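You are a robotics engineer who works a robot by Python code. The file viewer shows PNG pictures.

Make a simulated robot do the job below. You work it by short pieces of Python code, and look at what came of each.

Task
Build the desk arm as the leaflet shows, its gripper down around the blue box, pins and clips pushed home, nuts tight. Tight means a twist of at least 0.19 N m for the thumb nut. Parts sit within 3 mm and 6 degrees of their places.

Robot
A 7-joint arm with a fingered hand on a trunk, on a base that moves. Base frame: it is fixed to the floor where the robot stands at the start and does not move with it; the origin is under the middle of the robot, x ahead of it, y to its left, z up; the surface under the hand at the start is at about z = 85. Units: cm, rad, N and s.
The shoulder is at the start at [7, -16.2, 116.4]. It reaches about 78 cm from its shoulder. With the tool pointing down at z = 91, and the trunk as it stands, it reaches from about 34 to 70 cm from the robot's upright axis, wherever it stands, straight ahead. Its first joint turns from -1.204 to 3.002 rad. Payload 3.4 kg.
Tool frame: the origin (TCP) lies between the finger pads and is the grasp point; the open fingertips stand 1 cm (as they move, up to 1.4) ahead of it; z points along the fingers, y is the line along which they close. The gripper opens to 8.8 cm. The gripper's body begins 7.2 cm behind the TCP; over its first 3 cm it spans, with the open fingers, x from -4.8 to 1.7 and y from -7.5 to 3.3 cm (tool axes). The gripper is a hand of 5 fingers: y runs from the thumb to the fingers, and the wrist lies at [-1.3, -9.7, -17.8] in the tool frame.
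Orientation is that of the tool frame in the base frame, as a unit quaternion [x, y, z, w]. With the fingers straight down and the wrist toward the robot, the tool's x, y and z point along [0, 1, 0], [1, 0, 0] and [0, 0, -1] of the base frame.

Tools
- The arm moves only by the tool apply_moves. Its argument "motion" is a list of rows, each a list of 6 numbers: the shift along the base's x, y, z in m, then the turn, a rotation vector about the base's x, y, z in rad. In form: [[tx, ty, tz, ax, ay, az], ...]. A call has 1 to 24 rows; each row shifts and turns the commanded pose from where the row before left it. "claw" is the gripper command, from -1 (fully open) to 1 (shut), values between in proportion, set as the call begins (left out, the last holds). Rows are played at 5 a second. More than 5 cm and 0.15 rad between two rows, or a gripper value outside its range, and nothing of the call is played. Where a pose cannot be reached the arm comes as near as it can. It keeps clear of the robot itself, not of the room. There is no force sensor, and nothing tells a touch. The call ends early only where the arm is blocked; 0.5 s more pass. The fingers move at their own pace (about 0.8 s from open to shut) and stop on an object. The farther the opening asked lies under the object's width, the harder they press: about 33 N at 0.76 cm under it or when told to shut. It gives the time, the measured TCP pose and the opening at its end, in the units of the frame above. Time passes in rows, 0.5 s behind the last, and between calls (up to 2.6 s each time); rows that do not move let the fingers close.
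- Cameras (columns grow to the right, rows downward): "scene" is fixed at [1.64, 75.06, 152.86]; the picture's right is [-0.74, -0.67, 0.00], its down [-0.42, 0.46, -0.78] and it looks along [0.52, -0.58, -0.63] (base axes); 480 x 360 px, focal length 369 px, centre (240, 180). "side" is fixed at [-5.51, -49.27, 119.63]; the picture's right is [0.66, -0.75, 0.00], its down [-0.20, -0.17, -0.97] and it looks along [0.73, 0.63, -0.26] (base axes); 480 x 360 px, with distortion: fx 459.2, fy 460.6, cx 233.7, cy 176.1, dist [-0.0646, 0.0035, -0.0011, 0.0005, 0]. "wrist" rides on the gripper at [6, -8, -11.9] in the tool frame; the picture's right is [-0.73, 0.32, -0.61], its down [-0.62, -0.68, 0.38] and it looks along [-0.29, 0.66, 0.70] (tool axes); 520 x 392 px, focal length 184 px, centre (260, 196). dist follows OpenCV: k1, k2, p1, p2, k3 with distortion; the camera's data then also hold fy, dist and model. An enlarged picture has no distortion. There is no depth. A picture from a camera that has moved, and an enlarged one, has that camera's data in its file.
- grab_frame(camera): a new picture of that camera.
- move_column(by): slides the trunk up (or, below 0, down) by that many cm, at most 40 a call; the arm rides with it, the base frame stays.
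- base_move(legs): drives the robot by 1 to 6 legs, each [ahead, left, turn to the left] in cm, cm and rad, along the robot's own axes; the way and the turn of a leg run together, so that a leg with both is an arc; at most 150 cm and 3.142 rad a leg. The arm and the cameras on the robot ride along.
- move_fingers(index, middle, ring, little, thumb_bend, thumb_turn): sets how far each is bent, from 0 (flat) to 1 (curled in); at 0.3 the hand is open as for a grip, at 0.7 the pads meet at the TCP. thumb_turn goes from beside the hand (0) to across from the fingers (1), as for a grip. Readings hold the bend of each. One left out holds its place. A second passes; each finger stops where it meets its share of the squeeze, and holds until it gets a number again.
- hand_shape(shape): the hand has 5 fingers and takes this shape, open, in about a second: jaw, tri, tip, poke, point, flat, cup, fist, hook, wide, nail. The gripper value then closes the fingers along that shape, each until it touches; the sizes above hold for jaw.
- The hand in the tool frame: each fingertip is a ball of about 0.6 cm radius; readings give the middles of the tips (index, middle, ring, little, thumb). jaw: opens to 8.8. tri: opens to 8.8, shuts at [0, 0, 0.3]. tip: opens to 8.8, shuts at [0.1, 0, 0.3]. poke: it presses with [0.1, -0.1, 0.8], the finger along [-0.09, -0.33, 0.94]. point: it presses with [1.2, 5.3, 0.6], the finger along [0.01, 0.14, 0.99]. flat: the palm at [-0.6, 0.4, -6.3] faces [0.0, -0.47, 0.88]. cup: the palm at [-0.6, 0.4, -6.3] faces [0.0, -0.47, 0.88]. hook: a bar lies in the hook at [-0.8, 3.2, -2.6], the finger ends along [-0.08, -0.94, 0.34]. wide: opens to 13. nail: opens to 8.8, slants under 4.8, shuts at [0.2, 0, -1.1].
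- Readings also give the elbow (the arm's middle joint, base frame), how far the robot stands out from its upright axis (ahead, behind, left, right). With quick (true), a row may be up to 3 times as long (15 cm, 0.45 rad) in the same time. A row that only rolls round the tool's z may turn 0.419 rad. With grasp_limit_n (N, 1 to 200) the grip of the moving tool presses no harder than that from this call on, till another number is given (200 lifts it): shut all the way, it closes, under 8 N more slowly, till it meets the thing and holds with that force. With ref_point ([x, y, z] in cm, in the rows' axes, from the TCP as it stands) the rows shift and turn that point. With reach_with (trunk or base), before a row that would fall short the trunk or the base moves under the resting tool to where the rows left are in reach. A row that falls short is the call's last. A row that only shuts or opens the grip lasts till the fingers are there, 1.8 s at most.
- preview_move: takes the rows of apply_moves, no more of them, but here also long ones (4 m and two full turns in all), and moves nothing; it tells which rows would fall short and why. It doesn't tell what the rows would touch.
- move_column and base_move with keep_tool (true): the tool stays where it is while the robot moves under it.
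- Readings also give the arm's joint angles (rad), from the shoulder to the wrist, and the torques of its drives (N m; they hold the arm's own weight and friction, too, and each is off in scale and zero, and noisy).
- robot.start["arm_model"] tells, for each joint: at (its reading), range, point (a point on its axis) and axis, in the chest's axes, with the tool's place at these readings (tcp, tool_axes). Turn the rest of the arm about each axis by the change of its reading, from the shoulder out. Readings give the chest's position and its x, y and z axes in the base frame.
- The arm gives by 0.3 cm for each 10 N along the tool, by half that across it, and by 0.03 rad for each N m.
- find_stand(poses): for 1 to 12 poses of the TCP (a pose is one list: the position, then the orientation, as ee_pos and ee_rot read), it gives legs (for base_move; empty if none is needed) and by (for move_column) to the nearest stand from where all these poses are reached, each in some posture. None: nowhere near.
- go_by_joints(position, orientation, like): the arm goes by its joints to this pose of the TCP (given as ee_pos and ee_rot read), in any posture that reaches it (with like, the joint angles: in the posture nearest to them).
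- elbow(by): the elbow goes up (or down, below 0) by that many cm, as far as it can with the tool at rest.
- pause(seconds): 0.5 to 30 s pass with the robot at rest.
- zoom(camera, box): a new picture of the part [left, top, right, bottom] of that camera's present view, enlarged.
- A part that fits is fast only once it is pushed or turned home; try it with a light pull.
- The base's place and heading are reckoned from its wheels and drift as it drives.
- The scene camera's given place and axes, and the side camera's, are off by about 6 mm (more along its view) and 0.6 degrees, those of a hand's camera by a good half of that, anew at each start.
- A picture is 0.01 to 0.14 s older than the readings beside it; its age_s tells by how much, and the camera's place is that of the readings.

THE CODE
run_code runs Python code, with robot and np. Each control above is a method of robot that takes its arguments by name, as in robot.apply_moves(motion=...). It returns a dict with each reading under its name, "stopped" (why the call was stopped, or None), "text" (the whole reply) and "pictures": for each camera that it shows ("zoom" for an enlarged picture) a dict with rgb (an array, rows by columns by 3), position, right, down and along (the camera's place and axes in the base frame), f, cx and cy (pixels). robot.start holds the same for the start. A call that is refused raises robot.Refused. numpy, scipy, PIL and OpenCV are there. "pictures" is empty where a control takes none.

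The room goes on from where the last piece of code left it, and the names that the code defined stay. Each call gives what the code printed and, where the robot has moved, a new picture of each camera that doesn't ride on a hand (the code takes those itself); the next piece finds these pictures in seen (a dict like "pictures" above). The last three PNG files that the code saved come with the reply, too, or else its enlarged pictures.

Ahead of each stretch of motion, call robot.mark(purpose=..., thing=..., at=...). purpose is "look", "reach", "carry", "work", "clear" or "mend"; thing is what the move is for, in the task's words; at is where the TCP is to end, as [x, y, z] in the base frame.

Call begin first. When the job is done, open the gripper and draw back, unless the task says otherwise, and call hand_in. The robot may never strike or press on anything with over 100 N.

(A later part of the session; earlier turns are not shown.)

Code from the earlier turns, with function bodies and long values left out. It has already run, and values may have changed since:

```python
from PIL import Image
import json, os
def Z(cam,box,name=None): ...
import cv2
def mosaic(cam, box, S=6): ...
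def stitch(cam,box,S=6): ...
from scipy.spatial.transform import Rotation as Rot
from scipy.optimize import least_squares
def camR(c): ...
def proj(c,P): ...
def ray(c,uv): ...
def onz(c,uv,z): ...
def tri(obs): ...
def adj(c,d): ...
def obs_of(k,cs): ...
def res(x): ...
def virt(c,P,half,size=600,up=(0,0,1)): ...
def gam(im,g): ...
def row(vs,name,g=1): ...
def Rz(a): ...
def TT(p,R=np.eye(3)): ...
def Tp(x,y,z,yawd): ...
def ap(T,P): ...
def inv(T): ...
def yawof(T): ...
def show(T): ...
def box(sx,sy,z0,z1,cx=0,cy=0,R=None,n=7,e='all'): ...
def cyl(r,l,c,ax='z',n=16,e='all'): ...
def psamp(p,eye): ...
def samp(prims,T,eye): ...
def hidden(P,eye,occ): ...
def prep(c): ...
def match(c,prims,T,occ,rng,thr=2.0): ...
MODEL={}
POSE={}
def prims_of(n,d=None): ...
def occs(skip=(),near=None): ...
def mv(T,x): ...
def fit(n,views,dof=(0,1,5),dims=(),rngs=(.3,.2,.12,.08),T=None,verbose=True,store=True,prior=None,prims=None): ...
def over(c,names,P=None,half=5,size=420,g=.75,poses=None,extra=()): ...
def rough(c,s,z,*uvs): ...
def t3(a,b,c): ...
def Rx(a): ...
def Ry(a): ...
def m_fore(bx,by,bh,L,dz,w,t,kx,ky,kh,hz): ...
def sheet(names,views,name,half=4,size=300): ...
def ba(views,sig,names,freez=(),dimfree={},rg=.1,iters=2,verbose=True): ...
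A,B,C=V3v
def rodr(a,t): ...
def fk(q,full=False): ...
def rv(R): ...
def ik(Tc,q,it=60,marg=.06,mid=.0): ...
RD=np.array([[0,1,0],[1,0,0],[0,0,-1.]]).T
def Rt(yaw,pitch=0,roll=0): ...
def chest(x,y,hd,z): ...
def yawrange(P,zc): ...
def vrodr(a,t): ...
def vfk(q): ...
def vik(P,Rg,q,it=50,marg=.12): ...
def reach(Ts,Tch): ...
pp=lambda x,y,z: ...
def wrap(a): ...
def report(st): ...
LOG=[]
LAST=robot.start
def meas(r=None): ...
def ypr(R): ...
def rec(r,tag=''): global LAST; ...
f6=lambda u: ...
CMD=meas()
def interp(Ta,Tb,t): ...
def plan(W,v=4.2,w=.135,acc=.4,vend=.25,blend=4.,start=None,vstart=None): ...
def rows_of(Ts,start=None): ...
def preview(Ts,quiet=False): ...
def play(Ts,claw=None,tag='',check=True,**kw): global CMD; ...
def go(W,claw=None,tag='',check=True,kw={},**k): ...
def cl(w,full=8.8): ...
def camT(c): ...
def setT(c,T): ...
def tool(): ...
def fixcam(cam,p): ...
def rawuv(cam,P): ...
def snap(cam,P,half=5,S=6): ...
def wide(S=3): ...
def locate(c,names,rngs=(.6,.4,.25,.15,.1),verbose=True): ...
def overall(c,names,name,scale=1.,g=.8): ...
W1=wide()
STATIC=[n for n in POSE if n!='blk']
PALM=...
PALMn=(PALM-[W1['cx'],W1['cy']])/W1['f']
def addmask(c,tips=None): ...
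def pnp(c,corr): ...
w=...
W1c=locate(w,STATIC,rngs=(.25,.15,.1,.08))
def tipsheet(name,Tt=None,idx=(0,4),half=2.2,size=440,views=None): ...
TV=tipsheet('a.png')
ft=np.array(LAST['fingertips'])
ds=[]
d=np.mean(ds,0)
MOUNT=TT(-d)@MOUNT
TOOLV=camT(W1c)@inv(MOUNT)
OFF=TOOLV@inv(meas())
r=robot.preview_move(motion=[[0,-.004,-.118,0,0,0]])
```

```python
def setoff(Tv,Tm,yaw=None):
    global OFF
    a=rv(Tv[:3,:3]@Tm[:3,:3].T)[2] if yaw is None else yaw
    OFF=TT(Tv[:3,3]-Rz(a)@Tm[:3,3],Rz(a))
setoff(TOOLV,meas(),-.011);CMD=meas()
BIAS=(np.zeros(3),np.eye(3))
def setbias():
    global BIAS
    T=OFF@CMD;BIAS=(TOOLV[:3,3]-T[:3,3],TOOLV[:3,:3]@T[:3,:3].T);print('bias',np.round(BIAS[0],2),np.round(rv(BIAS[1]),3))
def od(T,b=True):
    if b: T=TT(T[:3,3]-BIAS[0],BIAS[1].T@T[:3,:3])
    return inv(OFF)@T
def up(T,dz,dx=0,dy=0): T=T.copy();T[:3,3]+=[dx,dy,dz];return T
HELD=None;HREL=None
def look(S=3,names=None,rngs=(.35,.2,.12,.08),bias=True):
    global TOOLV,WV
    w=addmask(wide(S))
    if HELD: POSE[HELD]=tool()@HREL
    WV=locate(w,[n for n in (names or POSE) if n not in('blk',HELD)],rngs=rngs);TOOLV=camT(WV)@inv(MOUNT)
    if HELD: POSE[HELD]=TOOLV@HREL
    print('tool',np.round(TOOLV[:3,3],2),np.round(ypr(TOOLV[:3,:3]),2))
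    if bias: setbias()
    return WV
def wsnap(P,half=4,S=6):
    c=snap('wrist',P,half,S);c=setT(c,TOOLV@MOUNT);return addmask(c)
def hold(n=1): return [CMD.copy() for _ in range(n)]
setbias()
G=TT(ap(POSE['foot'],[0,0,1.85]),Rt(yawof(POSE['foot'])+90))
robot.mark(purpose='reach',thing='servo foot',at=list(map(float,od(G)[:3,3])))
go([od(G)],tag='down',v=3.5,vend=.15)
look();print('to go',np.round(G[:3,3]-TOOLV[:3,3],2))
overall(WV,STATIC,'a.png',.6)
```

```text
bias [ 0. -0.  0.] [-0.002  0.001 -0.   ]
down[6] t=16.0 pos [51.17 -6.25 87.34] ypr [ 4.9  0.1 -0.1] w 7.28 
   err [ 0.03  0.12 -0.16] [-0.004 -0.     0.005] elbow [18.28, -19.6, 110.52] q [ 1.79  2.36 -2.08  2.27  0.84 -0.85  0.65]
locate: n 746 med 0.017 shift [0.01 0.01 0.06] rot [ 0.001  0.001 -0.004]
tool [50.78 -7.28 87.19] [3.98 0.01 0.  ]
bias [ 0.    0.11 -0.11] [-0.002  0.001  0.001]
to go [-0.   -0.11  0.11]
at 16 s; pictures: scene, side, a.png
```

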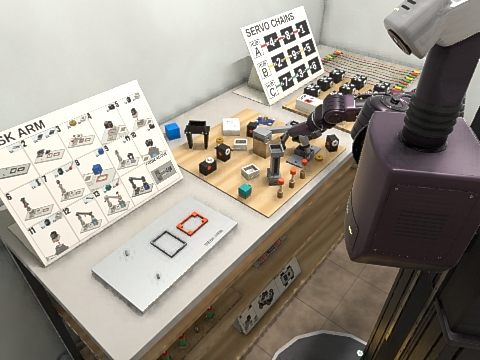

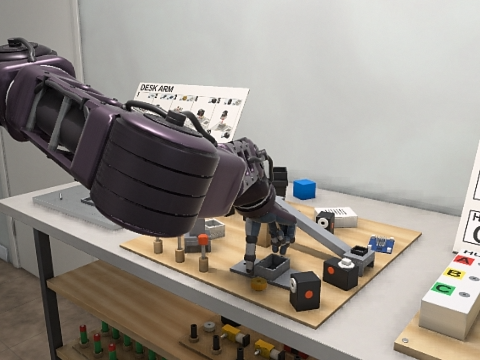

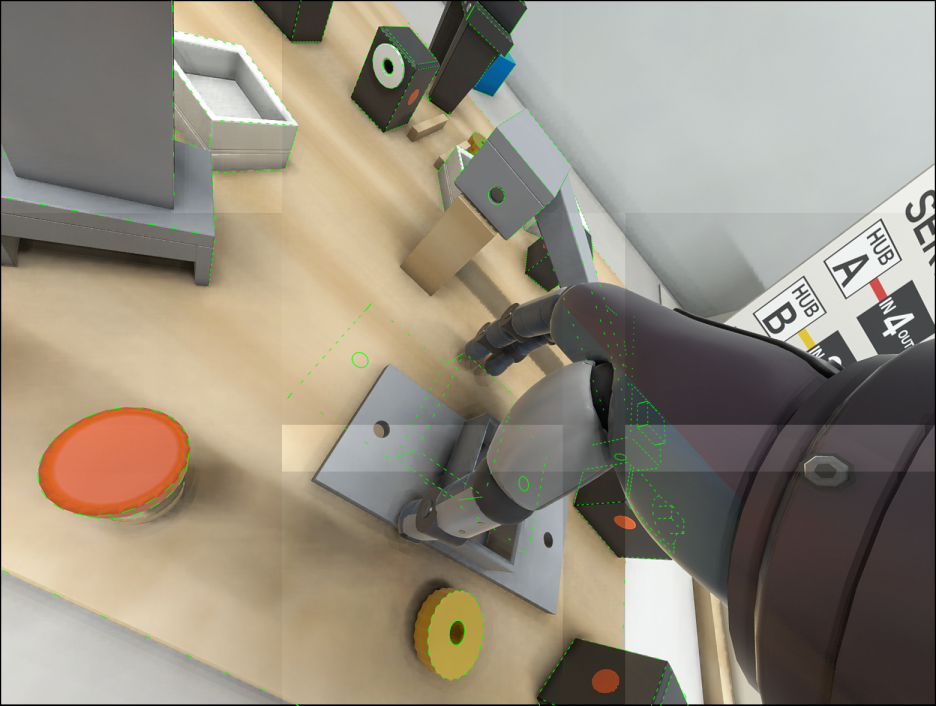

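```python
P=TOOLV[:3,3]
vs=[snap('scene',P,7),snap('side',P,7),wsnap(P,7,4)]
row([virt(c,P,7,620) for c in vs],'a.png',.75)
print(LAST['text'])
```

```text
time: 16.0
ee_pos: [51.17, -6.25, 87.34]
ee_rot: [0.676, 0.736, 0.0, 0.001]
gripper_width: 7.28
shape: tri
bend: [0.37, 0.36, 0.95, 0.96, 0.38, 0.98]
fingertips: [[0.69, 4.19, 0.25], [-0.64, 4.34, 0.28], [-2.08, -0.58, -4.62], [-3.1, -0.73, -5.18], [-0.02, -4.46, 0.21]]
joint angles: [1.789, 2.361, -2.08, 2.274, 0.838, -0.853, 0.649]
joint torques: [-2.99, -2.83, 4.32, 1.04, -0.24, 0.27, 0.07]
elbow: [18.28, -19.6, 110.52]
joints allow a turn about the tool's z of: [0.698, -0.349]
trunk travel left (down, up): [-65.0, 29.0]
robot x, y, heading: [6.83, 20.23, 0.581]
stands out: [27.6, 26.1, 26.1, 52.1]
chest position: [7.11, 20.27, 116.21]
chest axes: [[0.836, 0.5488, 0.0009], [-0.5488, 0.836, 0.0023], [0.0005, -0.0024, 1.0]]
at 16 s; pictures: a.png
```

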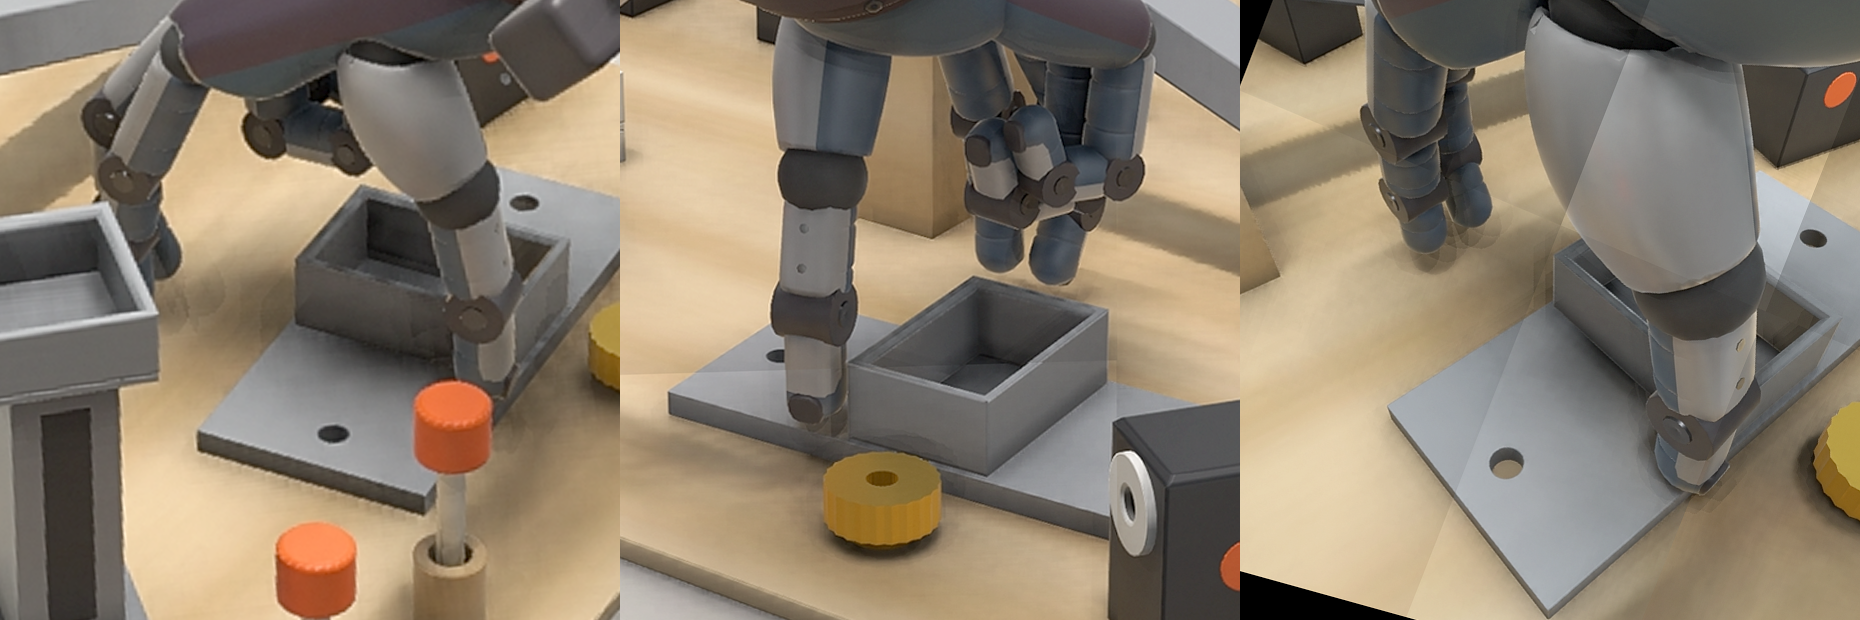

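```python
F0=POSE['foot'].copy()
vv=[virt(c,P,7,620) for c in vs]
h1=tri([(vv[0],(333,434)),(vv[2],(1506-1240,463))]);h2=tri([(vv[0],(524,202)),(vv[2],(1813-1240,238))]);print(h1,h2)
m=(h1[0]+h2[0])/2;d=h2[0]-h1[0];POSE['foot']=Tp(m[0],m[1],F0[2,3],np.degrees(np.arctan2(d[1],d[0])))
fit('foot',vs,dof=range(6),rngs=(.2,.12,.08),store=False);fit('foot',vs,rngs=(.2,.12,.08))
print('was',show(F0))
tips=ap(TOOLV,np.array(LAST['fingertips']));print('tips in foot frame',ap(inv(POSE['foot']),tips[[0,1,4]]))
st=meas(LOG[-2][1]);print(np.array(rows_of(plan([CMD],v=3.5,vend=.15,start=st),st))*100)
qa=np.array(LOG[-2][1]['joint angles']);qb=np.array(LAST['joint angles'])
for t in (0,.25,.5,.75,1): print(t,ap(chest(7.1,20.3,33.3,116.25),fk(qa*(1-t)+qb*t)[:3,3]))
T_,ax_,pt_=fk(qb,True);print('TCP per rad',(Rz(.581)@np.cross(ax_,T_[:3,3]-pt_).T).T, qb-qa)
```

```text
(array([48.613, -4.695, 86.141]), [0.057051429934132085, 0.061480031763250544]) (array([ 49.508, -14.937,  86.257]), [0.07680974980348014, 0.07194566292619015])
foot [49.09 -9.89 85.46] yaw -84.7 up(-0.000 -0.000) {} n [177, 123, 144] med 0.009
foot [49.09 -9.89 85.45] yaw -84.8 up(0.000 0.000) {} n [176, 123, 144] med 0.010
was [50.78 -7.39 85.45] yaw -86.1 up(0.000 0.000)
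tips in foot frame [[-3.042  6.119  1.486]
 [-1.709  6.24   1.456]
 [-2.523 -2.545  1.524]]
[[-0.003 -0.004 -1.309 -0.051 -0.032 -0.013]
 [-0.007 -0.008 -2.619 -0.102 -0.064 -0.026]
 [-0.009 -0.01  -3.273 -0.128 -0.08  -0.033]
 [-0.006 -0.008 -2.455 -0.096 -0.06  -0.024]
 [-0.004 -0.005 -1.473 -0.057 -0.036 -0.015]
 [-0.001 -0.002 -0.491 -0.019 -0.012 -0.005]]
0 [51.009 -6.255 99.052]
0.25 [51.911 -6.25  96.384]
0.5 [52.258 -6.259 93.546]
0.75 [51.999 -6.245 90.609]
1 [51.09  -6.173 87.65 ]
TCP per rad [[ 23.96   15.761  15.293]
 [-19.902 -23.497  -6.549]
 [ 25.155 -10.039  31.786]
 [ -7.632  37.486  10.989]
 [ -9.012  13.254  -3.407]
 [ 12.606  13.242   8.346]
 [  0.75    3.037   0.75 ]] [-0.225 -0.014 -0.418 -0.079 -0.377  0.515  0.199]
at 16 s; pictures: none, as the robot has not moved
```

```python
G=TT(ap(POSE['foot'],[0,0,1.85]),Rt(yawof(POSE['foot'])+180))
robot.mark(purpose='mend',thing='servo foot',at=list(map(float,od(up(G,4))[:3,3])))
r=rec(robot.move_column(by=7),'col');print(r['chest position'])
CMD=up(CMD,7)
def cmd_from_preview():
    ft=np.array(LAST['fingertips']);acc=[]
    for k in range(5):
        d=np.full(3,(k-2)*.02)
        t=robot.preview_move(motion=[list(d/100)+[0,0,0]])['text'];acc.append(np.array(json.loads(t[t.index('[['):t.index(']]')+2]))-d)
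    Pm=np.mean(acc,0);R,_=Rot.align_vectors(Pm-Pm.mean(0),ft-ft.mean(0));R=R.as_matrix()
    return TT(Pm.mean(0)-R@ft.mean(0),R)
print(show(cmd_from_preview()),show(CMD))
go([od(up(G,4))],claw=cl(5.6),tag='pre',w=.12)
look();print('to go',np.round(G[:3,3]-TOOLV[:3,3],2));fit('foot',[WV],store=False)
print(LAST['text'])
```

```text
col t=17.4 pos [51.1  -6.27 94.32] ypr [ 4.9  0.1 -0.1] w 7.28 
[6.95, 20.25, 123.22]
[51.14 -6.29 94.30] yaw 94.3 up(-0.003 -0.003) [51.14 -6.37 94.50] yaw 94.6 up(0.001 0.002)
pre[16] t=20.8 pos [49.41 -8.95 91.45] ypr [96.1  0.2 -0. ] w 5.50 
   err [-0.08  0.04 -0.16] [0.002 0.001 0.004] elbow [27.17, -19.43, 119.69] q [ 1.74  2.05 -2.12  1.6   2.17 -1.22 -1.78]
locate: n 1056 med 0.016 shift [0.07 0.07 0.04] rot [ 0.001 -0.    -0.005]
tool [49.14 -9.9  91.31] [95.14  0.27 -0.03]
bias [ 0.04  0.1  -0.11] [ 0.002  0.001 -0.001]
to go [-0.04  0.01 -4.  ]
foot [49.10 -9.90 85.45] yaw -84.7 up(0.000 0.000) {} n [167] med 0.008
time: 20.8
ee_pos: [49.41, -8.95, 91.45]
ee_rot: [-0.053, 0.999, 0.002, 0.0]
gripper_width: 5.5
shape: tri
bend: [0.44, 0.45, 0.95, 0.96, 0.46, 0.99]
fingertips: [[0.66, 3.46, 0.35], [-0.66, 3.44, 0.24], [-2.08, -0.58, -4.62], [-2.95, -0.69, -5.18], [0.03, -3.51, 0.21]]
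joint angles: [1.737, 2.054, -2.122, 1.595, 2.175, -1.218, -1.78]
joint torques: [-1.01, -2.51, 4.66, -0.08, 0.5, -0.23, 0.05]
elbow: [27.17, -19.43, 119.69]
joints allow a turn about the tool's z of: [1.047, -0.873]
trunk travel left (down, up): [-72.0, 22.0]
robot x, y, heading: [6.83, 20.23, 0.581]
stands out: [26.1, 26.1, 26.1, 63.3]
chest position: [7.25, 20.36, 123.29]
chest axes: [[0.836, 0.5487, 0.0004], [-0.5487, 0.836, 0.0027], [0.0011, -0.0024, 1.0]]
at 21 s; pictures: scene, side, 179_zoom.png, 180_zoom.png, 181_zoom.png
```

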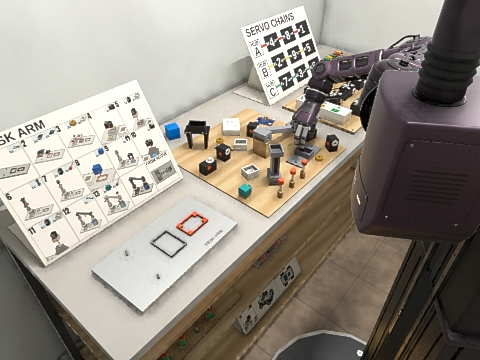

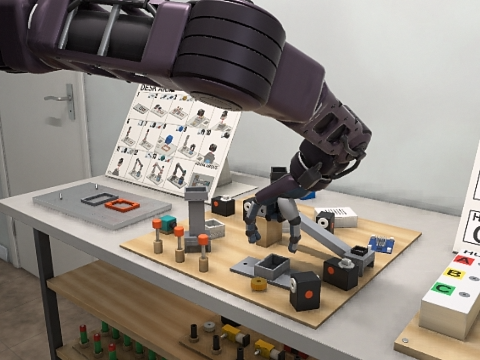

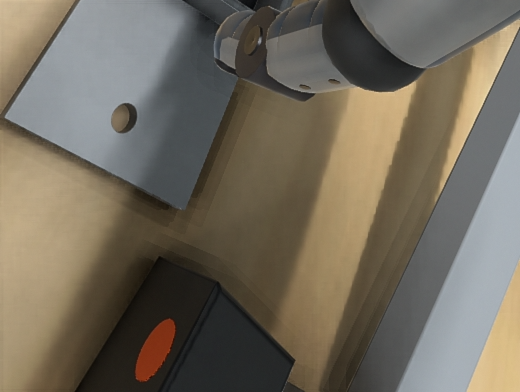

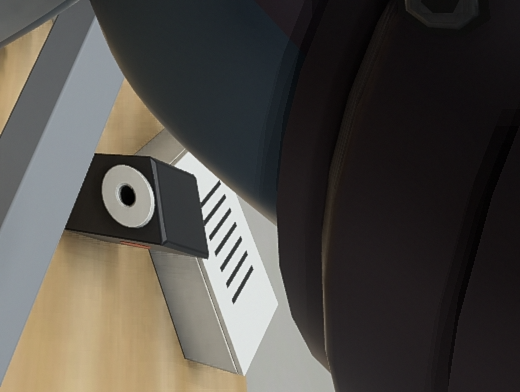

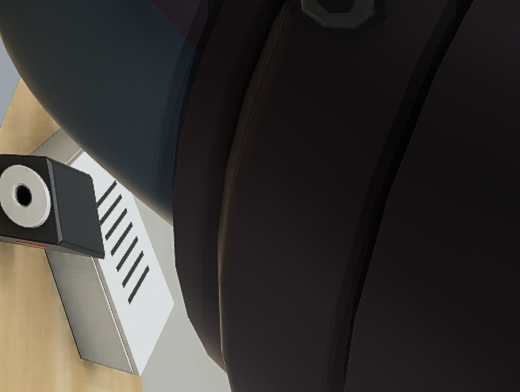

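```python
def tiny(): Image.new('RGB',(8,8)).save('t.png')
def slow(T,tag='down',v=.9,**k): return go([od(T)],tag=tag,v=v,w=.05,acc=.5,vend=.5,**k)
def grip(c=1,n=1,tag='grip',**kw): r=play(hold(n),claw=c,tag=tag,check=False,**kw);print('   tips',[r['fingertips'][i] for i in(0,1,4)]);return r
def inhand(n,views,**k):
    global HELD,HREL
    fit(n,views,dof=range(6),**k);HELD=n;HREL=inv(TOOLV)@POSE[n]
    Rr=RD@HREL[:3,:3];print('   in hand',np.round(HREL[:3,3],2),'tilt',np.round(Rr[:2,2],3))
def views3(P,half=5,S=6,cams=('scene','side')): return [snap(c,P,half) for c in cams]+[wsnap(P,half,S)]
def ov(vs,names,name='a.png',half=5,size=480,P=None,g=.75,extra=()): Image.fromarray(np.hstack([over(c,names,P=P,half=half,size=size,g=g,extra=extra) for c in vs])).save(name)
robot.mark(purpose='reach',thing='servo foot',at=list(map(float,od(G)[:3,3])))
slow(G);grip(1)
look();vs=views3(G[:3,3],7,4);inhand('foot',vs);ov(vs,'foot',half=7)
```

```text
down[6] t=22.3 pos [49.53 -8.86 87.2 ] ypr [95.8  0.1 -0.2] w 5.50 
   err [ 0.09  0.13 -0.41] [ 0.005 -0.003 -0.001] elbow [28.66, -18.9, 118.56] q [ 1.82  2.   -2.32  1.52  2.21 -1.11 -1.87]
grip[1] t=23.8 pos [49.51 -8.88 87.21] ypr [95.8 -0.1 -0.5] w 2.98 
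   err [ 0.07  0.11 -0.4 ] [ 0.001 -0.007 -0.001] elbow [28.96, -18.82, 118.65] q [ 1.81  2.   -2.32  1.52  2.21 -1.11 -1.87]
   tips [[0.73, 2.03, 0.31], [-0.67, 2.0, 0.32], [0.01, -2.23, 0.23]]
locate: n 834 med 0.020 shift [0.06 0.07 0.16] rot [ 0.001  0.003 -0.001]
tool [49.15 -9.82 87.17] [95.15 -0.08 -0.28]
bias [ 0.1   0.18 -0.25] [ 0.001 -0.004 -0.002]
foot [49.12 -9.99 85.46] yaw -84.1 up(-0.001 0.000) {} n [170, 122, 124] med 0.011
   in hand [ 0.05 -0.17  1.71] tilt [-0.001 -0.004]
at 24 s; pictures: scene, side, a.png
```

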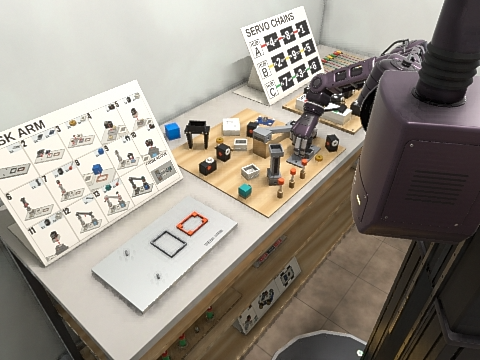

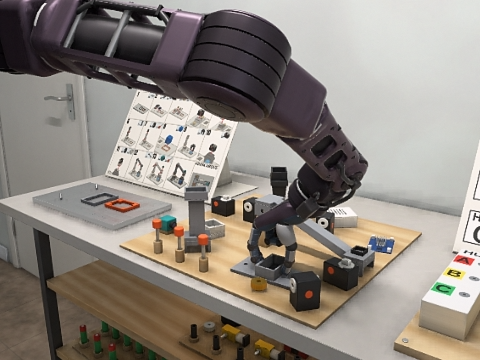

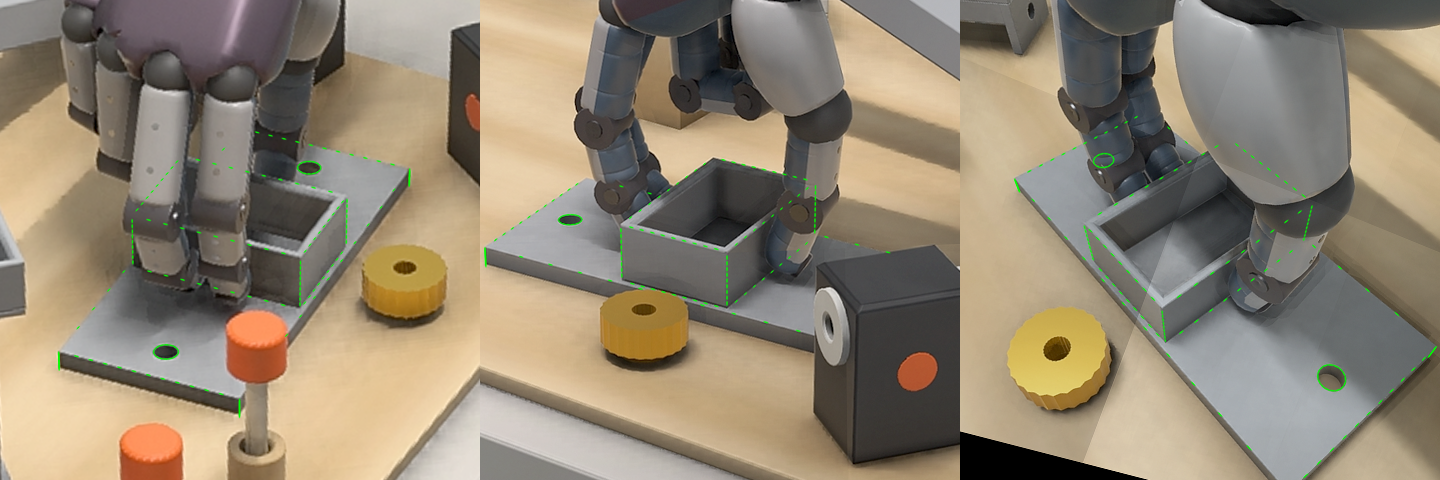

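```python
PL=POSE['plate'];PY=yawof(PL)
def onpl(x,y,z,yaw=0): return PL@Tp(x,y,z,yaw)
def via(x,y,z,yaw,pitch=0): return od(TT([x,y,z],Rt(yaw,pitch)))
def tool_for(Tpart): return Tpart@inv(HREL)
TG=onpl(0,8.12,0,180)      # the foot's yaw: -84 -> -175.8
Ht=tool_for(up(TG,2.5));print(np.round(Ht[:3,3],2),ypr(Ht[:3,:3]))
robot.mark(purpose='carry',thing='servo foot',at=list(map(float,od(tool_for(TG))[:3,3])))
W=[up(CMD,6),via(53,-4,104,80),via(58,16,105,48),via(53,44,100,12),od(up(Ht,4)),od(Ht)]
Ts=plan(W,blend=6,vend=.12,acc=.3);print(len(Ts))
play(Ts,tag='carry')
look(names=['plate','board','HA','cam','grip','V1']);vs=views3(POSE['foot'][:3,3],8,4);inhand('foot',vs)
def gap(n,TG):
    d=inv(TG)@POSE[n];print('   off target: xyz',np.round(d[:3,3],3),'rot deg',np.round(np.degrees(rv(d[:3,:3])),2));return d
gap('foot',TG);ov(vs,['foot','plate'],half=8)
```

```text
[51.32 50.77 90.53] [ 3.448 -0.049 -0.241]
23
carry[23] t=29.7 pos [50.94 51.82 90.76] ypr [ 4.5 -0.4 -0.2] w 2.15 
   err [-0.01  0.2  -0.22] [0.001 0.002 0.004] elbow [46.96, 28.87, 123.06] q [ 1.62  0.04 -2.18  1.48  1.06 -1.27  2.17]
locate: n 195 med 0.006 shift [0.13 0.04 0.13] rot [ 0.     0.002 -0.002]
tool [51.32 50.82 90.68] [ 3.73 -0.5  -0.2 ]
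bias [ 0.09  0.23 -0.11] [0.002 0.004 0.003]
foot [51.17 50.76 88.86] yaw -173.8 up(-0.008 0.034) {} n [94, 129, 64] med 0.041
   in hand [-0.04 -0.13  1.82] tilt [-0.015  0.031]
   off target: xyz [-0.022  0.044  2.534] rot deg [2.  0.3 2. ]
at 30 s; pictures: scene, side, a.png
```

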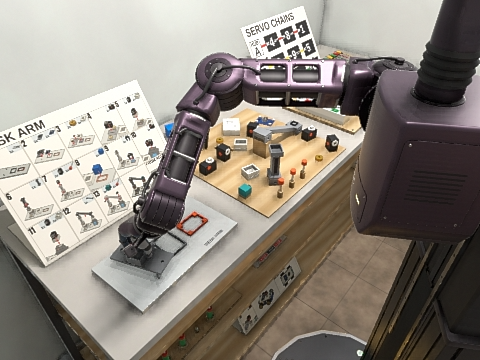

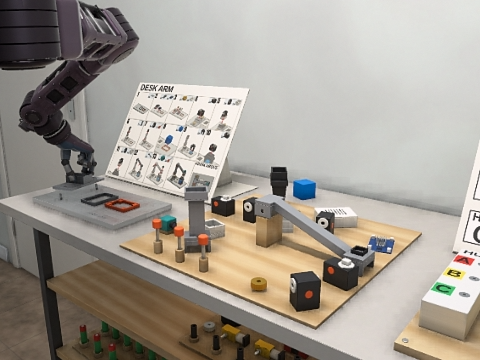

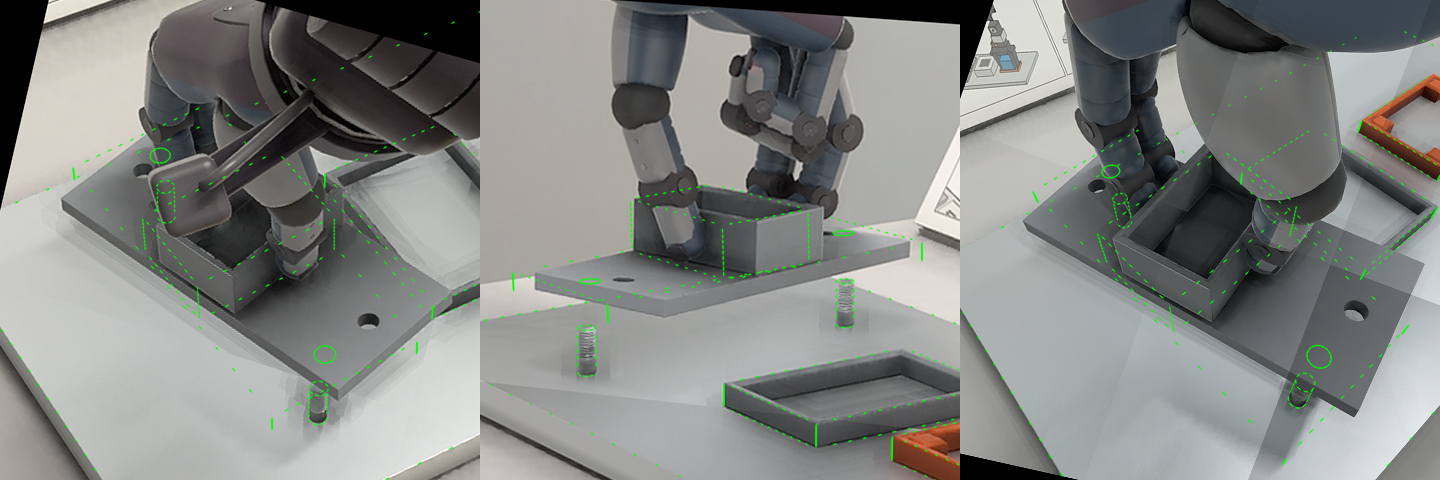

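```python
print(LAST['fingertips'],LAST['bend'])
def seed(n,vs,corr,P=None,half=8,size=480,dof=range(6)):
    """corr: (view index, part-frame point, pixel in the overlay strip)"""
    vv=[virt(c,P,half,size) for c in vs];T=POSE[n];dof=list(dof)
    def f(x):
        y=np.zeros(6);y[dof]=x
        return np.r_[np.concatenate([proj(vv[i],ap(mv(T,y),p))[0]-(np.array(u)-[size*i,0]) for i,p,u in corr]),x*.5]
    s=least_squares(f,np.zeros(len(dof)));y=np.zeros(6);y[dof]=s.x;POSE[n]=mv(T,y);print('seed',np.round(s.fun[:-len(dof)],1),show(POSE[n]))
def cen(n,c):
    P=samp(prims_of(n),POSE[n],c['position'])[0];return (P.min(0)+P.max(0))/2
P=cen('foot',vs[0])
seed('foot',vs,[(0,(5.2,0,.66),(368,320)),(1,(5.2,0,.66),(624,280)),(2,(5.2,0,.66),(1356,310)),(2,(-5.2,0,.66),(1097,186)),(0,(6.4,-2.8,.66),(340,386)),(1,(6.4,-2.8,.66),(535,274)),(1,(-6.4,2.8,.66),(909,241)),(0,(-6.4,-2.8,.66),(62,200))],P)
inhand('foot',vs,rngs=(.2,.12,.08));gap('foot',TG);ov(vs,'foot',half=8)
print(ap(inv(HREL),np.array(LAST['fingertips']))[[0,1,4]])
sd=snap('side',[55,0,89],22,4)
for n in ['upper','fore','p1','p2','p3','V3','n1','HB','cam']:
    T0=POSE[n];T1=fit(n,[sd],store=False,verbose=False,dof=(0,1),rngs=(.3,.15));print(n,np.round(T1[:2,3]-T0[:2,3],2),end='; ')
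```

```text
[[0.74, 1.69, 0.3], [-0.67, 2.0, 0.32], [-2.11, -0.36, -5.57], [-3.12, -0.45, -5.96], [-0.99, -2.09, 0.01]] [0.61, 0.57, 1.0, 1.0, 0.6, 1.0]
seed [ 1.5  0.2  1.1 -0.1  0.2 -0.5  0.3  1.2 -0.4  3.   0.5 -1.8  1.1 -0.2 -1.2 -0.5] [51.16 50.26 89.01] yaw -159.1 up(0.043 0.031)
foot [51.16 50.28 89.01] yaw -159.5 up(0.041 0.026) {} n [178, 167, 134] med 0.013
   in hand [-0.52 -0.18  1.67] tilt [0.034 0.02 ]
   off target: xyz [0.031 0.522 2.681] rot deg [ 0.98 -2.63 16.3 ]
[[-2.104 -0.654  1.459]
 [-1.995  0.785  1.421]
 [ 2.022 -0.087  1.586]]
upper [-0.08 -0.08]; fore [-0.01 -0.  ]; p1 [-0.02 -0.04]; p2 [-0.03 -0.03]; p3 [-0.01 -0.03]; V3 [0.01 0.  ]; n1 [0.01 0.01]; HB [0.01 0.01]; cam [-0.03 -0.05];
at 30 s; pictures: a.png
```

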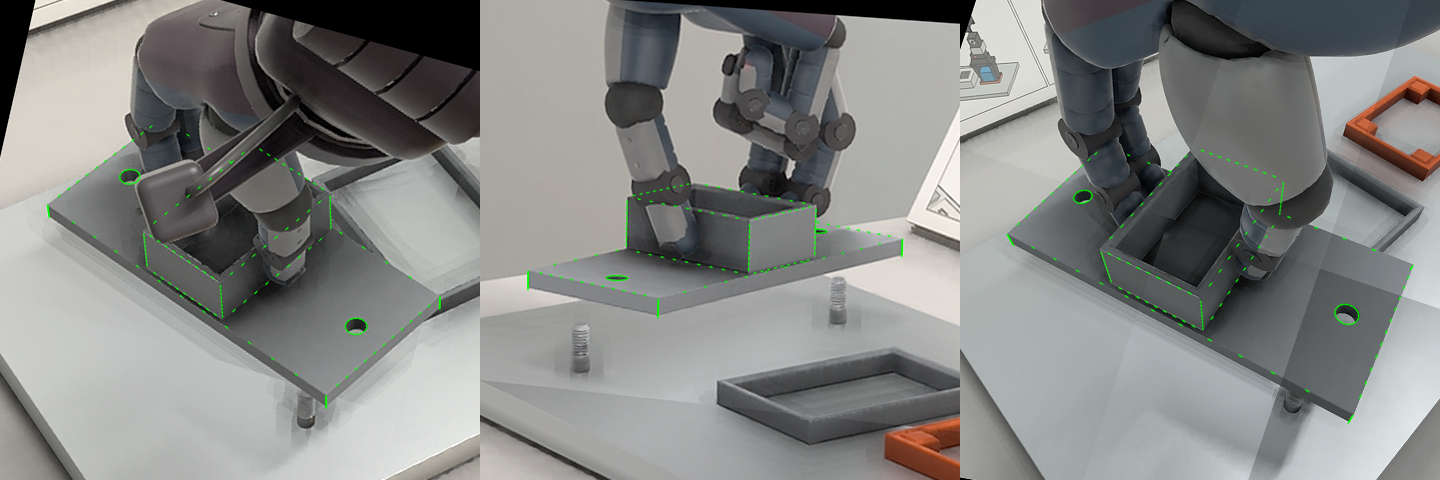

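```python
def align(n,TG,dz,tag='align',v=1.0,**k):
    T=od(tool_for(up(TG,dz)));return go([T],tag=tag,v=v,w=.08,acc=.5,vend=.4,**k)
def check(n,TG,half=6,S=4,names=None,cams=('scene','side'),rngs=(.25,.15,.1,.07),img=True,osize=480,also=()):
    look(names=names);vs=views3(POSE[n][:3,3]+[0,0,1],half,S,cams);inhand(n,vs,rngs=rngs);d=gap(n,TG)
    print('   tips',[LAST['fingertips'][i] for i in(0,1,4)])
    if img: ov(vs,[n]+list(also),half=half,size=osize)
    else: tiny()
    return vs
PLN=['plate','board','HA','cam','grip','V1']
align('foot',TG,1.95)
vs=check('foot',TG,8,names=PLN)
```

```text
align[5] t=31.2 pos [50.94 52.21 90.1 ] ypr [-11.9   2.    0.8] w 2.22 
   err [-0.07  0.16 -0.17] [-0.005  0.005  0.003] elbow [45.08, 31.19, 121.56] q [ 1.56 -0.05 -2.17  1.32  1.14 -1.41  2.35]
locate: n 210 med 0.007 shift [0.04 0.09 0.02] rot [ 0.001 -0.004  0.003]
tool [51.33 51.31 89.94] [-12.4    2.17   0.89]
bias [ 0.05  0.28 -0.13] [-0.004  0.001  0.006]
foot [51.05 50.91 88.35] yaw -176.2 up(0.006 -0.009) {} n [107, 126, 39] med 0.034
   in hand [-0.47 -0.25  1.57] tilt [0.046 0.008]
   off target: xyz [ 0.093 -0.113  2.027] rot deg [-0.56 -0.31 -0.45]
   tips [[0.64, 1.77, 0.33], [-0.85, 1.75, 0.31], [0.09, -2.17, 0.18]]
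at 31 s; pictures: scene, side, a.png
```

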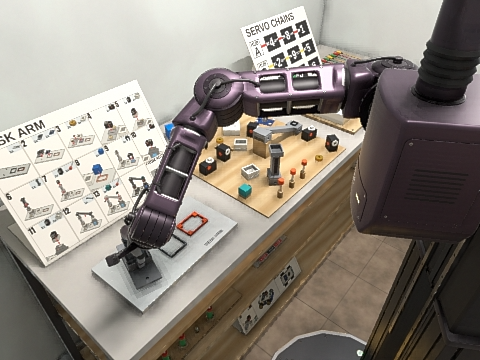

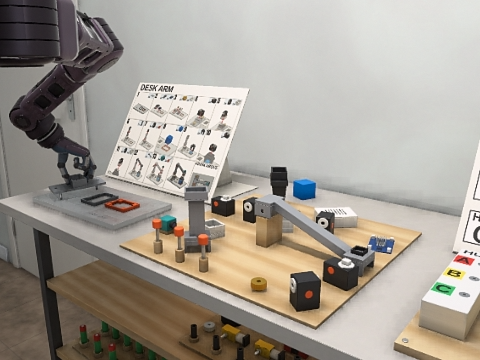

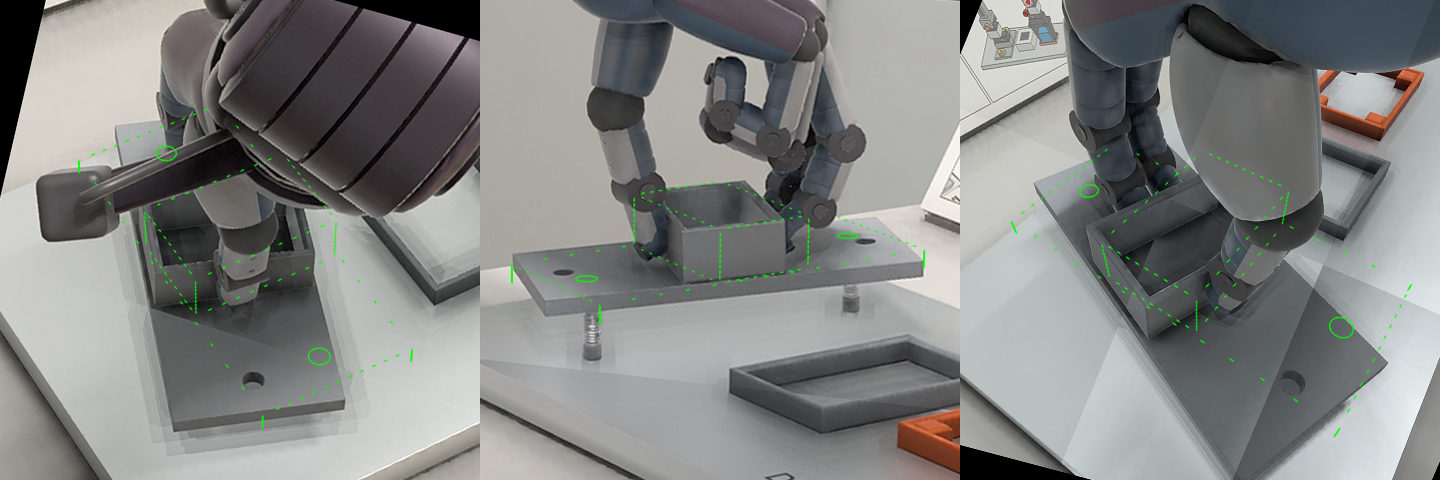

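```python
grip(1,n=2,grasp_limit_n=12);print(LAST['bend'])
r=rec(robot.pause(seconds=1),'pause');print([r['fingertips'][i] for i in(0,1,4)],r['bend'])
def search(n,vs,yaws=range(-20,21,4),shifts=((0,0),),tilts=((0,0),),pivot=None):
    """coarse search for a part that slipped in the hand"""
    T0=POSE[n].copy();pr=prims_of(n);oc=occs((n,));res=[];pv=TOOLV[:3,3] if pivot is None else pivot
    for y in yaws:
        for s in shifts:
            for tl in tilts:
                R=Rz(np.radians(y))@Rot.from_rotvec(np.radians([tl[0],tl[1],0])).as_matrix();T=TT(pv+R@(T0[:3,3]-pv)+[s[0],s[1],0],R@T0[:3,:3])
                T=fit(n,vs,dof=range(6),rngs=(.4,.25),T=T,verbose=False,store=False);sc=0
                for c in vs:
                    idx,uv,nn,k=match(c,pr,T,oc,.1)
                    if len(idx): sc+=(abs(((proj(c,samp(pr,T,c['position'])[0][idx])-uv)*nn).sum(1)/k)<.03).sum()
                res.append((sc,T))
    res.sort(key=lambda a:-a[0]);POSE[n]=res[0][1];print('search',[r[0] for r in res[:5]])
look(names=PLN);vs=views3(POSE['foot'][:3,3]+[0,0,1],8,4);search('foot',vs,range(-28,1,4),shifts=((0,0),(0,.5)));inhand('foot',vs,rngs=(.15,.1,.07));gap('foot',TG);ov(vs,'foot',half=8)
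```

```text
grip[2] t=32.0 pos [50.97 52.19 90.12] ypr [-11.9   1.9   0.8] w 2.41 
   err [-0.04  0.14 -0.15] [-0.003  0.006  0.004] elbow [45.08, 31.19, 121.56] q [ 1.56 -0.05 -2.17  1.32  1.14 -1.41  2.35]
   tips [[0.74, 1.9, 0.39], [-0.64, 1.93, 0.29], [-0.04, -2.26, 0.16]]
[0.58, 0.58, 1.0, 1.0, 0.55, 1.0]
pause t=33.0 pos [50.97 52.19 90.12] ypr [-11.9   1.9   0.8] w 2.72 
[[0.55, 1.89, 0.31], [-0.64, 1.93, 0.29], [0.01, -2.26, 0.32]] [0.58, 0.58, 1.0, 1.0, 0.56, 1.0]
locate: n 207 med 0.006 shift [0.09 0.11 0.05] rot [-0.002 -0.001 -0.003]
tool [51.33 51.24 89.99] [-12.64   1.96   0.78]
bias [ 0.05  0.22 -0.08] [-0.005  0.005  0.002]
search [np.int64(363), np.int64(253), np.int64(175), np.int64(170), np.int64(157)]
foot [51.21 51.34 88.25] yaw 166.6 up(-0.033 -0.010) {} n [175, 175, 121] med 0.010
   in hand [ 0.04 -0.2   1.74] tilt [ 0.004 -0.003]
   off target: xyz [-0.103 -0.529  1.921] rot deg [ -0.72   1.84 -17.55]
at 33 s; pictures: scene, side, a.png
```

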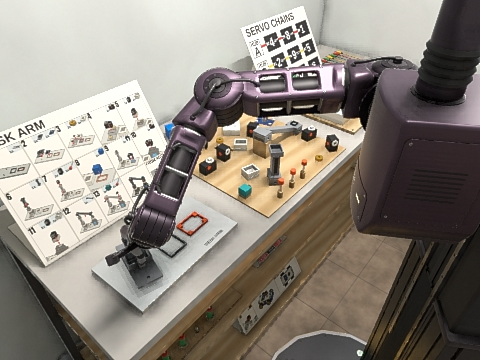

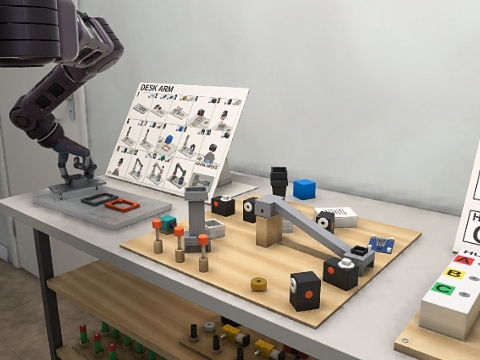

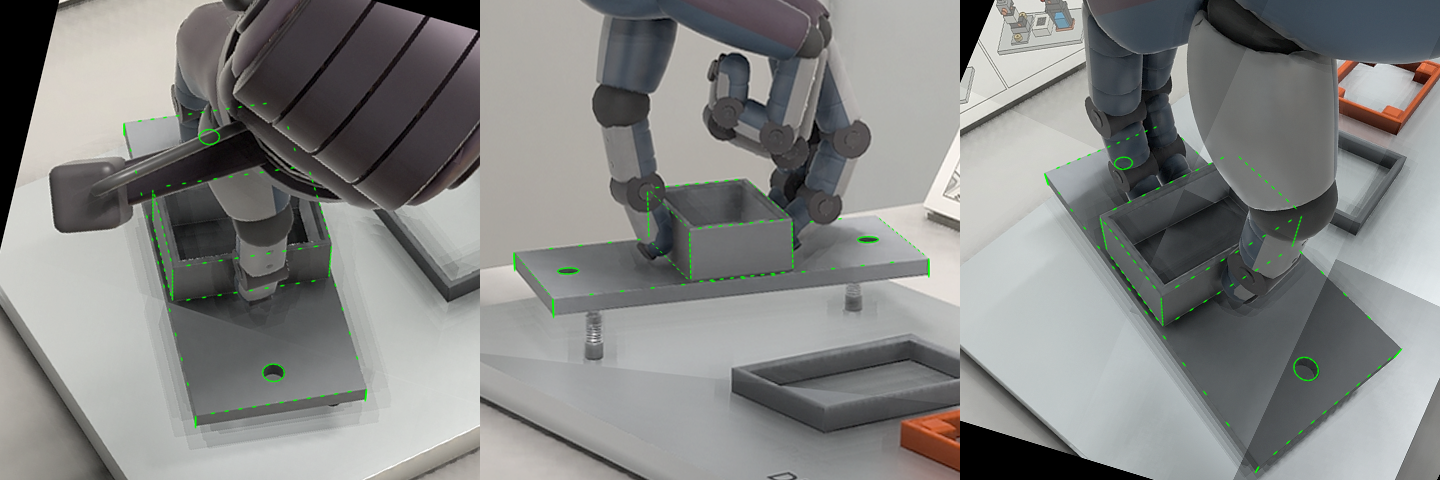

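```python
align('foot',TG,1.85)
vs=check('foot',TG,8,names=PLN)
```

```text
align[6] t=34.5 pos [50.99 51.62 90.13] ypr [ 5.6  0.3 -0.2] w 2.72 
   err [-0.03  0.03 -0.06] [-0.004  0.004  0.002] elbow [47.27, 28.78, 122.29] q [ 1.59  0.05 -2.17  1.49  1.   -1.28  2.17]
locate: n 217 med 0.007 shift [ 0.16  0.16 -0.05] rot [ 0.002  0.001 -0.007]
tool [51.38 50.72 89.87] [ 4.56  0.29 -0.08]
bias [ 0.08  0.15 -0.13] [-0.003  0.004 -0.005]
foot [51.19 50.74 88.11] yaw -176.2 up(-0.003 0.003) {} n [169, 176, 122] med 0.011
   in hand [ 0.04 -0.2   1.76] tilt [0.002 0.002]
   off target: xyz [-0.032  0.067  1.781] rot deg [ 0.17  0.16 -0.38]
   tips [[0.55, 1.89, 0.31], [-0.64, 1.93, 0.29], [0.01, -2.26, 0.32]]
at 35 s; pictures: scene, side, a.png
```

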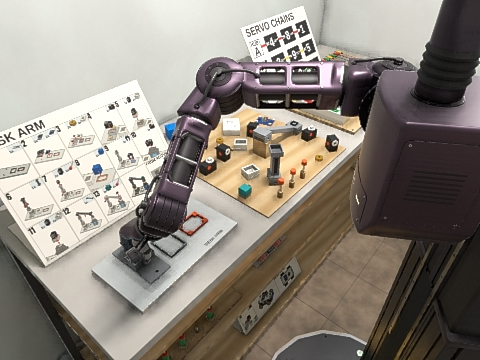

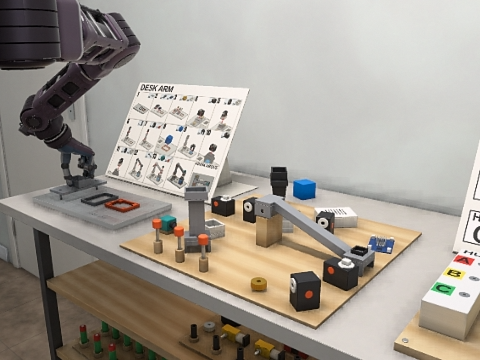

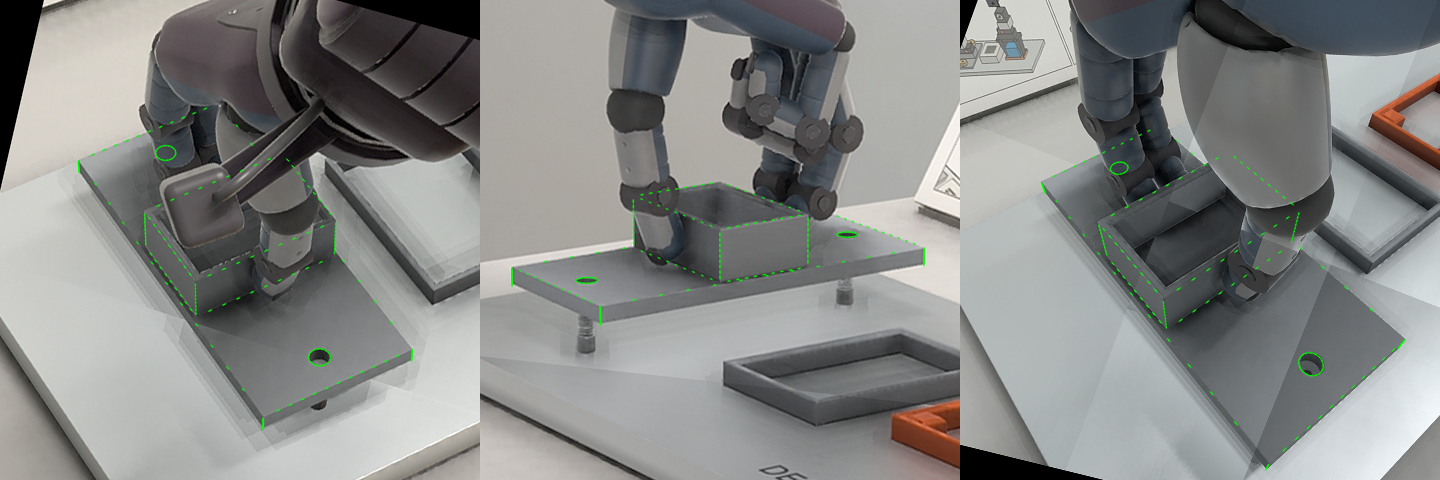

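```python
def insert(n,TG,dz0,dz1,step=.35,tag='insert',**k):
    zs=np.linspace(dz0,dz1,int(np.ceil(abs(dz0-dz1)/step))+1)
    return play([od(tool_for(up(TG,z))) for z in zs],tag=tag,**k)
insert('foot',TG,1.7,-.05)
vs=check('foot',TG,8,names=PLN);print(LAST['joint torques'],LOG[-2][1]['joint torques'])
```

```text
insert[6] t=36.1 pos [50.94 51.75 88.17] ypr [ 5.6  0.2 -0.1] w 2.72 
   err [-0.05  0.1  -0.19] [-0.006  0.002 -0.004] elbow [47.04, 28.65, 120.95] q [ 1.54  0.04 -2.18  1.44  0.97 -1.26  2.18]
locate: n 225 med 0.009 shift [0.21 0.07 0.11] rot [ 0.     0.002 -0.001]
tool [51.4  50.79 88.07] [ 4.9   0.12 -0.07]
bias [ 0.13  0.16 -0.1 ] [-0.006  0.004 -0.006]
foot [51.21 50.80 86.32] yaw -175.3 up(-0.001 0.001) {} n [159, 156, 111] med 0.012
   in hand [ 0.03 -0.19  1.75] tilt [0.002 0.   ]
   off target: xyz [-0.057  0.007 -0.012] rot deg [0.08 0.02 0.55]
   tips [[0.73, 1.89, 0.31], [-0.64, 1.93, 0.29], [0.01, -2.26, 0.32]]
[14.4, -0.56, 3.94, -1.09, -0.48, -0.32, 0.06] [15.07, 0.25, 4.19, -1.08, -0.51, -0.29, 0.04]
at 36 s; pictures: scene, side, a.png
```

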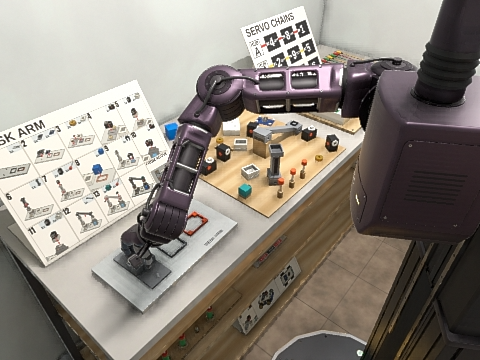

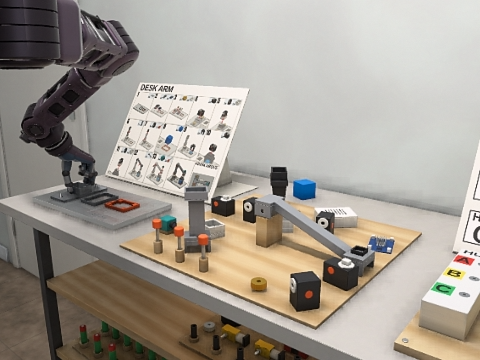

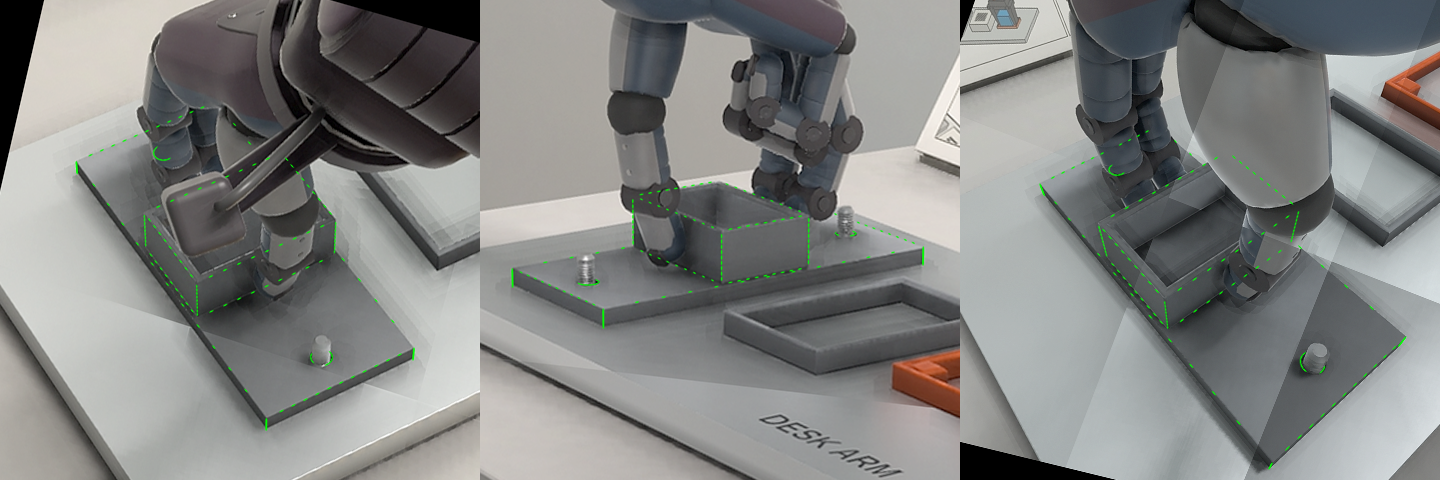

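```python
def release(w,thing,n=2,**kw):
    global HELD
    robot.mark(purpose='clear',thing=thing,at=list(map(float,up(CMD,5)[:3,3])));grip(cl(w),n=n,tag='open',**kw);HELD=None
def mark(p,thing,T): robot.mark(purpose=p,thing=thing,at=list(map(float,od(T)[:3,3])))
release(5.0,'servo foot',n=1)
G=TT(ap(POSE['pcb'],[0,0,1.5]),Rt(yawof(POSE['pcb'])))
mark('reach','driver board',G)
BIAS=(np.array([.08,.12,-.12]),np.eye(3))
W=[up(CMD,6),via(57,36,101,6),via(62,10,103,12),via(70,-15,98,17),od(up(G,6)),od(up(G,3))]
Ts=plan(W,blend=6,vend=.12,acc=.3);print(len(Ts))
play(Ts,claw=cl(3.6),tag='reach')
look();print('to go',np.round(G[:3,3]-TOOLV[:3,3],2))
vs=views3(POSE['pcb'][:3,3],4.5)
MODEL['pcb']=lambda sx,sy,t,hx,hy,hh:[box(sx,sy,0,t,n=11,e='top'),box(hx,hy,t,hh,e='nobot',n=5)]+[box(.7,.6,t,t+.6,a*(sx/2-.55),b*(sy/2-.45),e='none') for a in(-1,1) for b in(-1,1)]
fit('pcb',vs+[A,B,C],dims=['sx','sy','hx','hy','hh','t']);ov(vs,'pcb',half=4.5)
fit('foot',[snap('scene',POSE['foot'][:3,3],7),snap('side',POSE['foot'][:3,3],7)],dof=range(6));_=gap('foot',TG)
```

```text
open[1] t=37.4 pos [50.92 51.75 88.19] ypr [ 5.7  0.2 -0.2] w 5.18 
   err [-0.07  0.1  -0.17] [-0.007  0.004 -0.003] elbow [47.04, 28.65, 120.95] q [ 1.54  0.04 -2.18  1.44  0.97 -1.26  2.18]
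   tips [[0.64, 3.09, 0.25], [-0.69, 3.03, 0.3], [-0.01, -3.18, 0.27]]
24
reach[24] t=43.4 pos [ 71.97 -17.19  90.06] ypr [18.  -0.2  0. ] w 3.72 
   err [-0.03  0.04 -0.21] [-0.     0.003  0.002] elbow [41.68, -12.93, 120.74] q [ 1.31  1.52 -2.1   0.84  2.85 -0.54 -1.1 ]
locate: n 516 med 0.014 shift [ 0.14 -0.05  0.02] rot [-0.002  0.002 -0.004]
tool [ 71.59 -18.55  89.87] [17.12 -0.29 -0.03]
bias [ 0.07 -0.07 -0.2 ] [-0.002  0.005 -0.002]
to go [ 0.01  0.19 -2.92]
pcb [71.58 -18.36 85.45] yaw 17.1 up(0.000 0.000) {'sx': 6.46, 'sy': 4.43, 'hx': 1.79, 'hy': 1.59, 'hh': 1.62, 't': 0.21} n [70, 67, 63, 70, 67, 73] med 0.011
foot [51.17 50.80 86.26] yaw -175.3 up(-0.000 -0.003) {} n [175, 171] med 0.010
   off target: xyz [-0.017  0.005 -0.063] rot deg [-0.16  0.03  0.52]
at 43 s; pictures: scene, side, a.png
```

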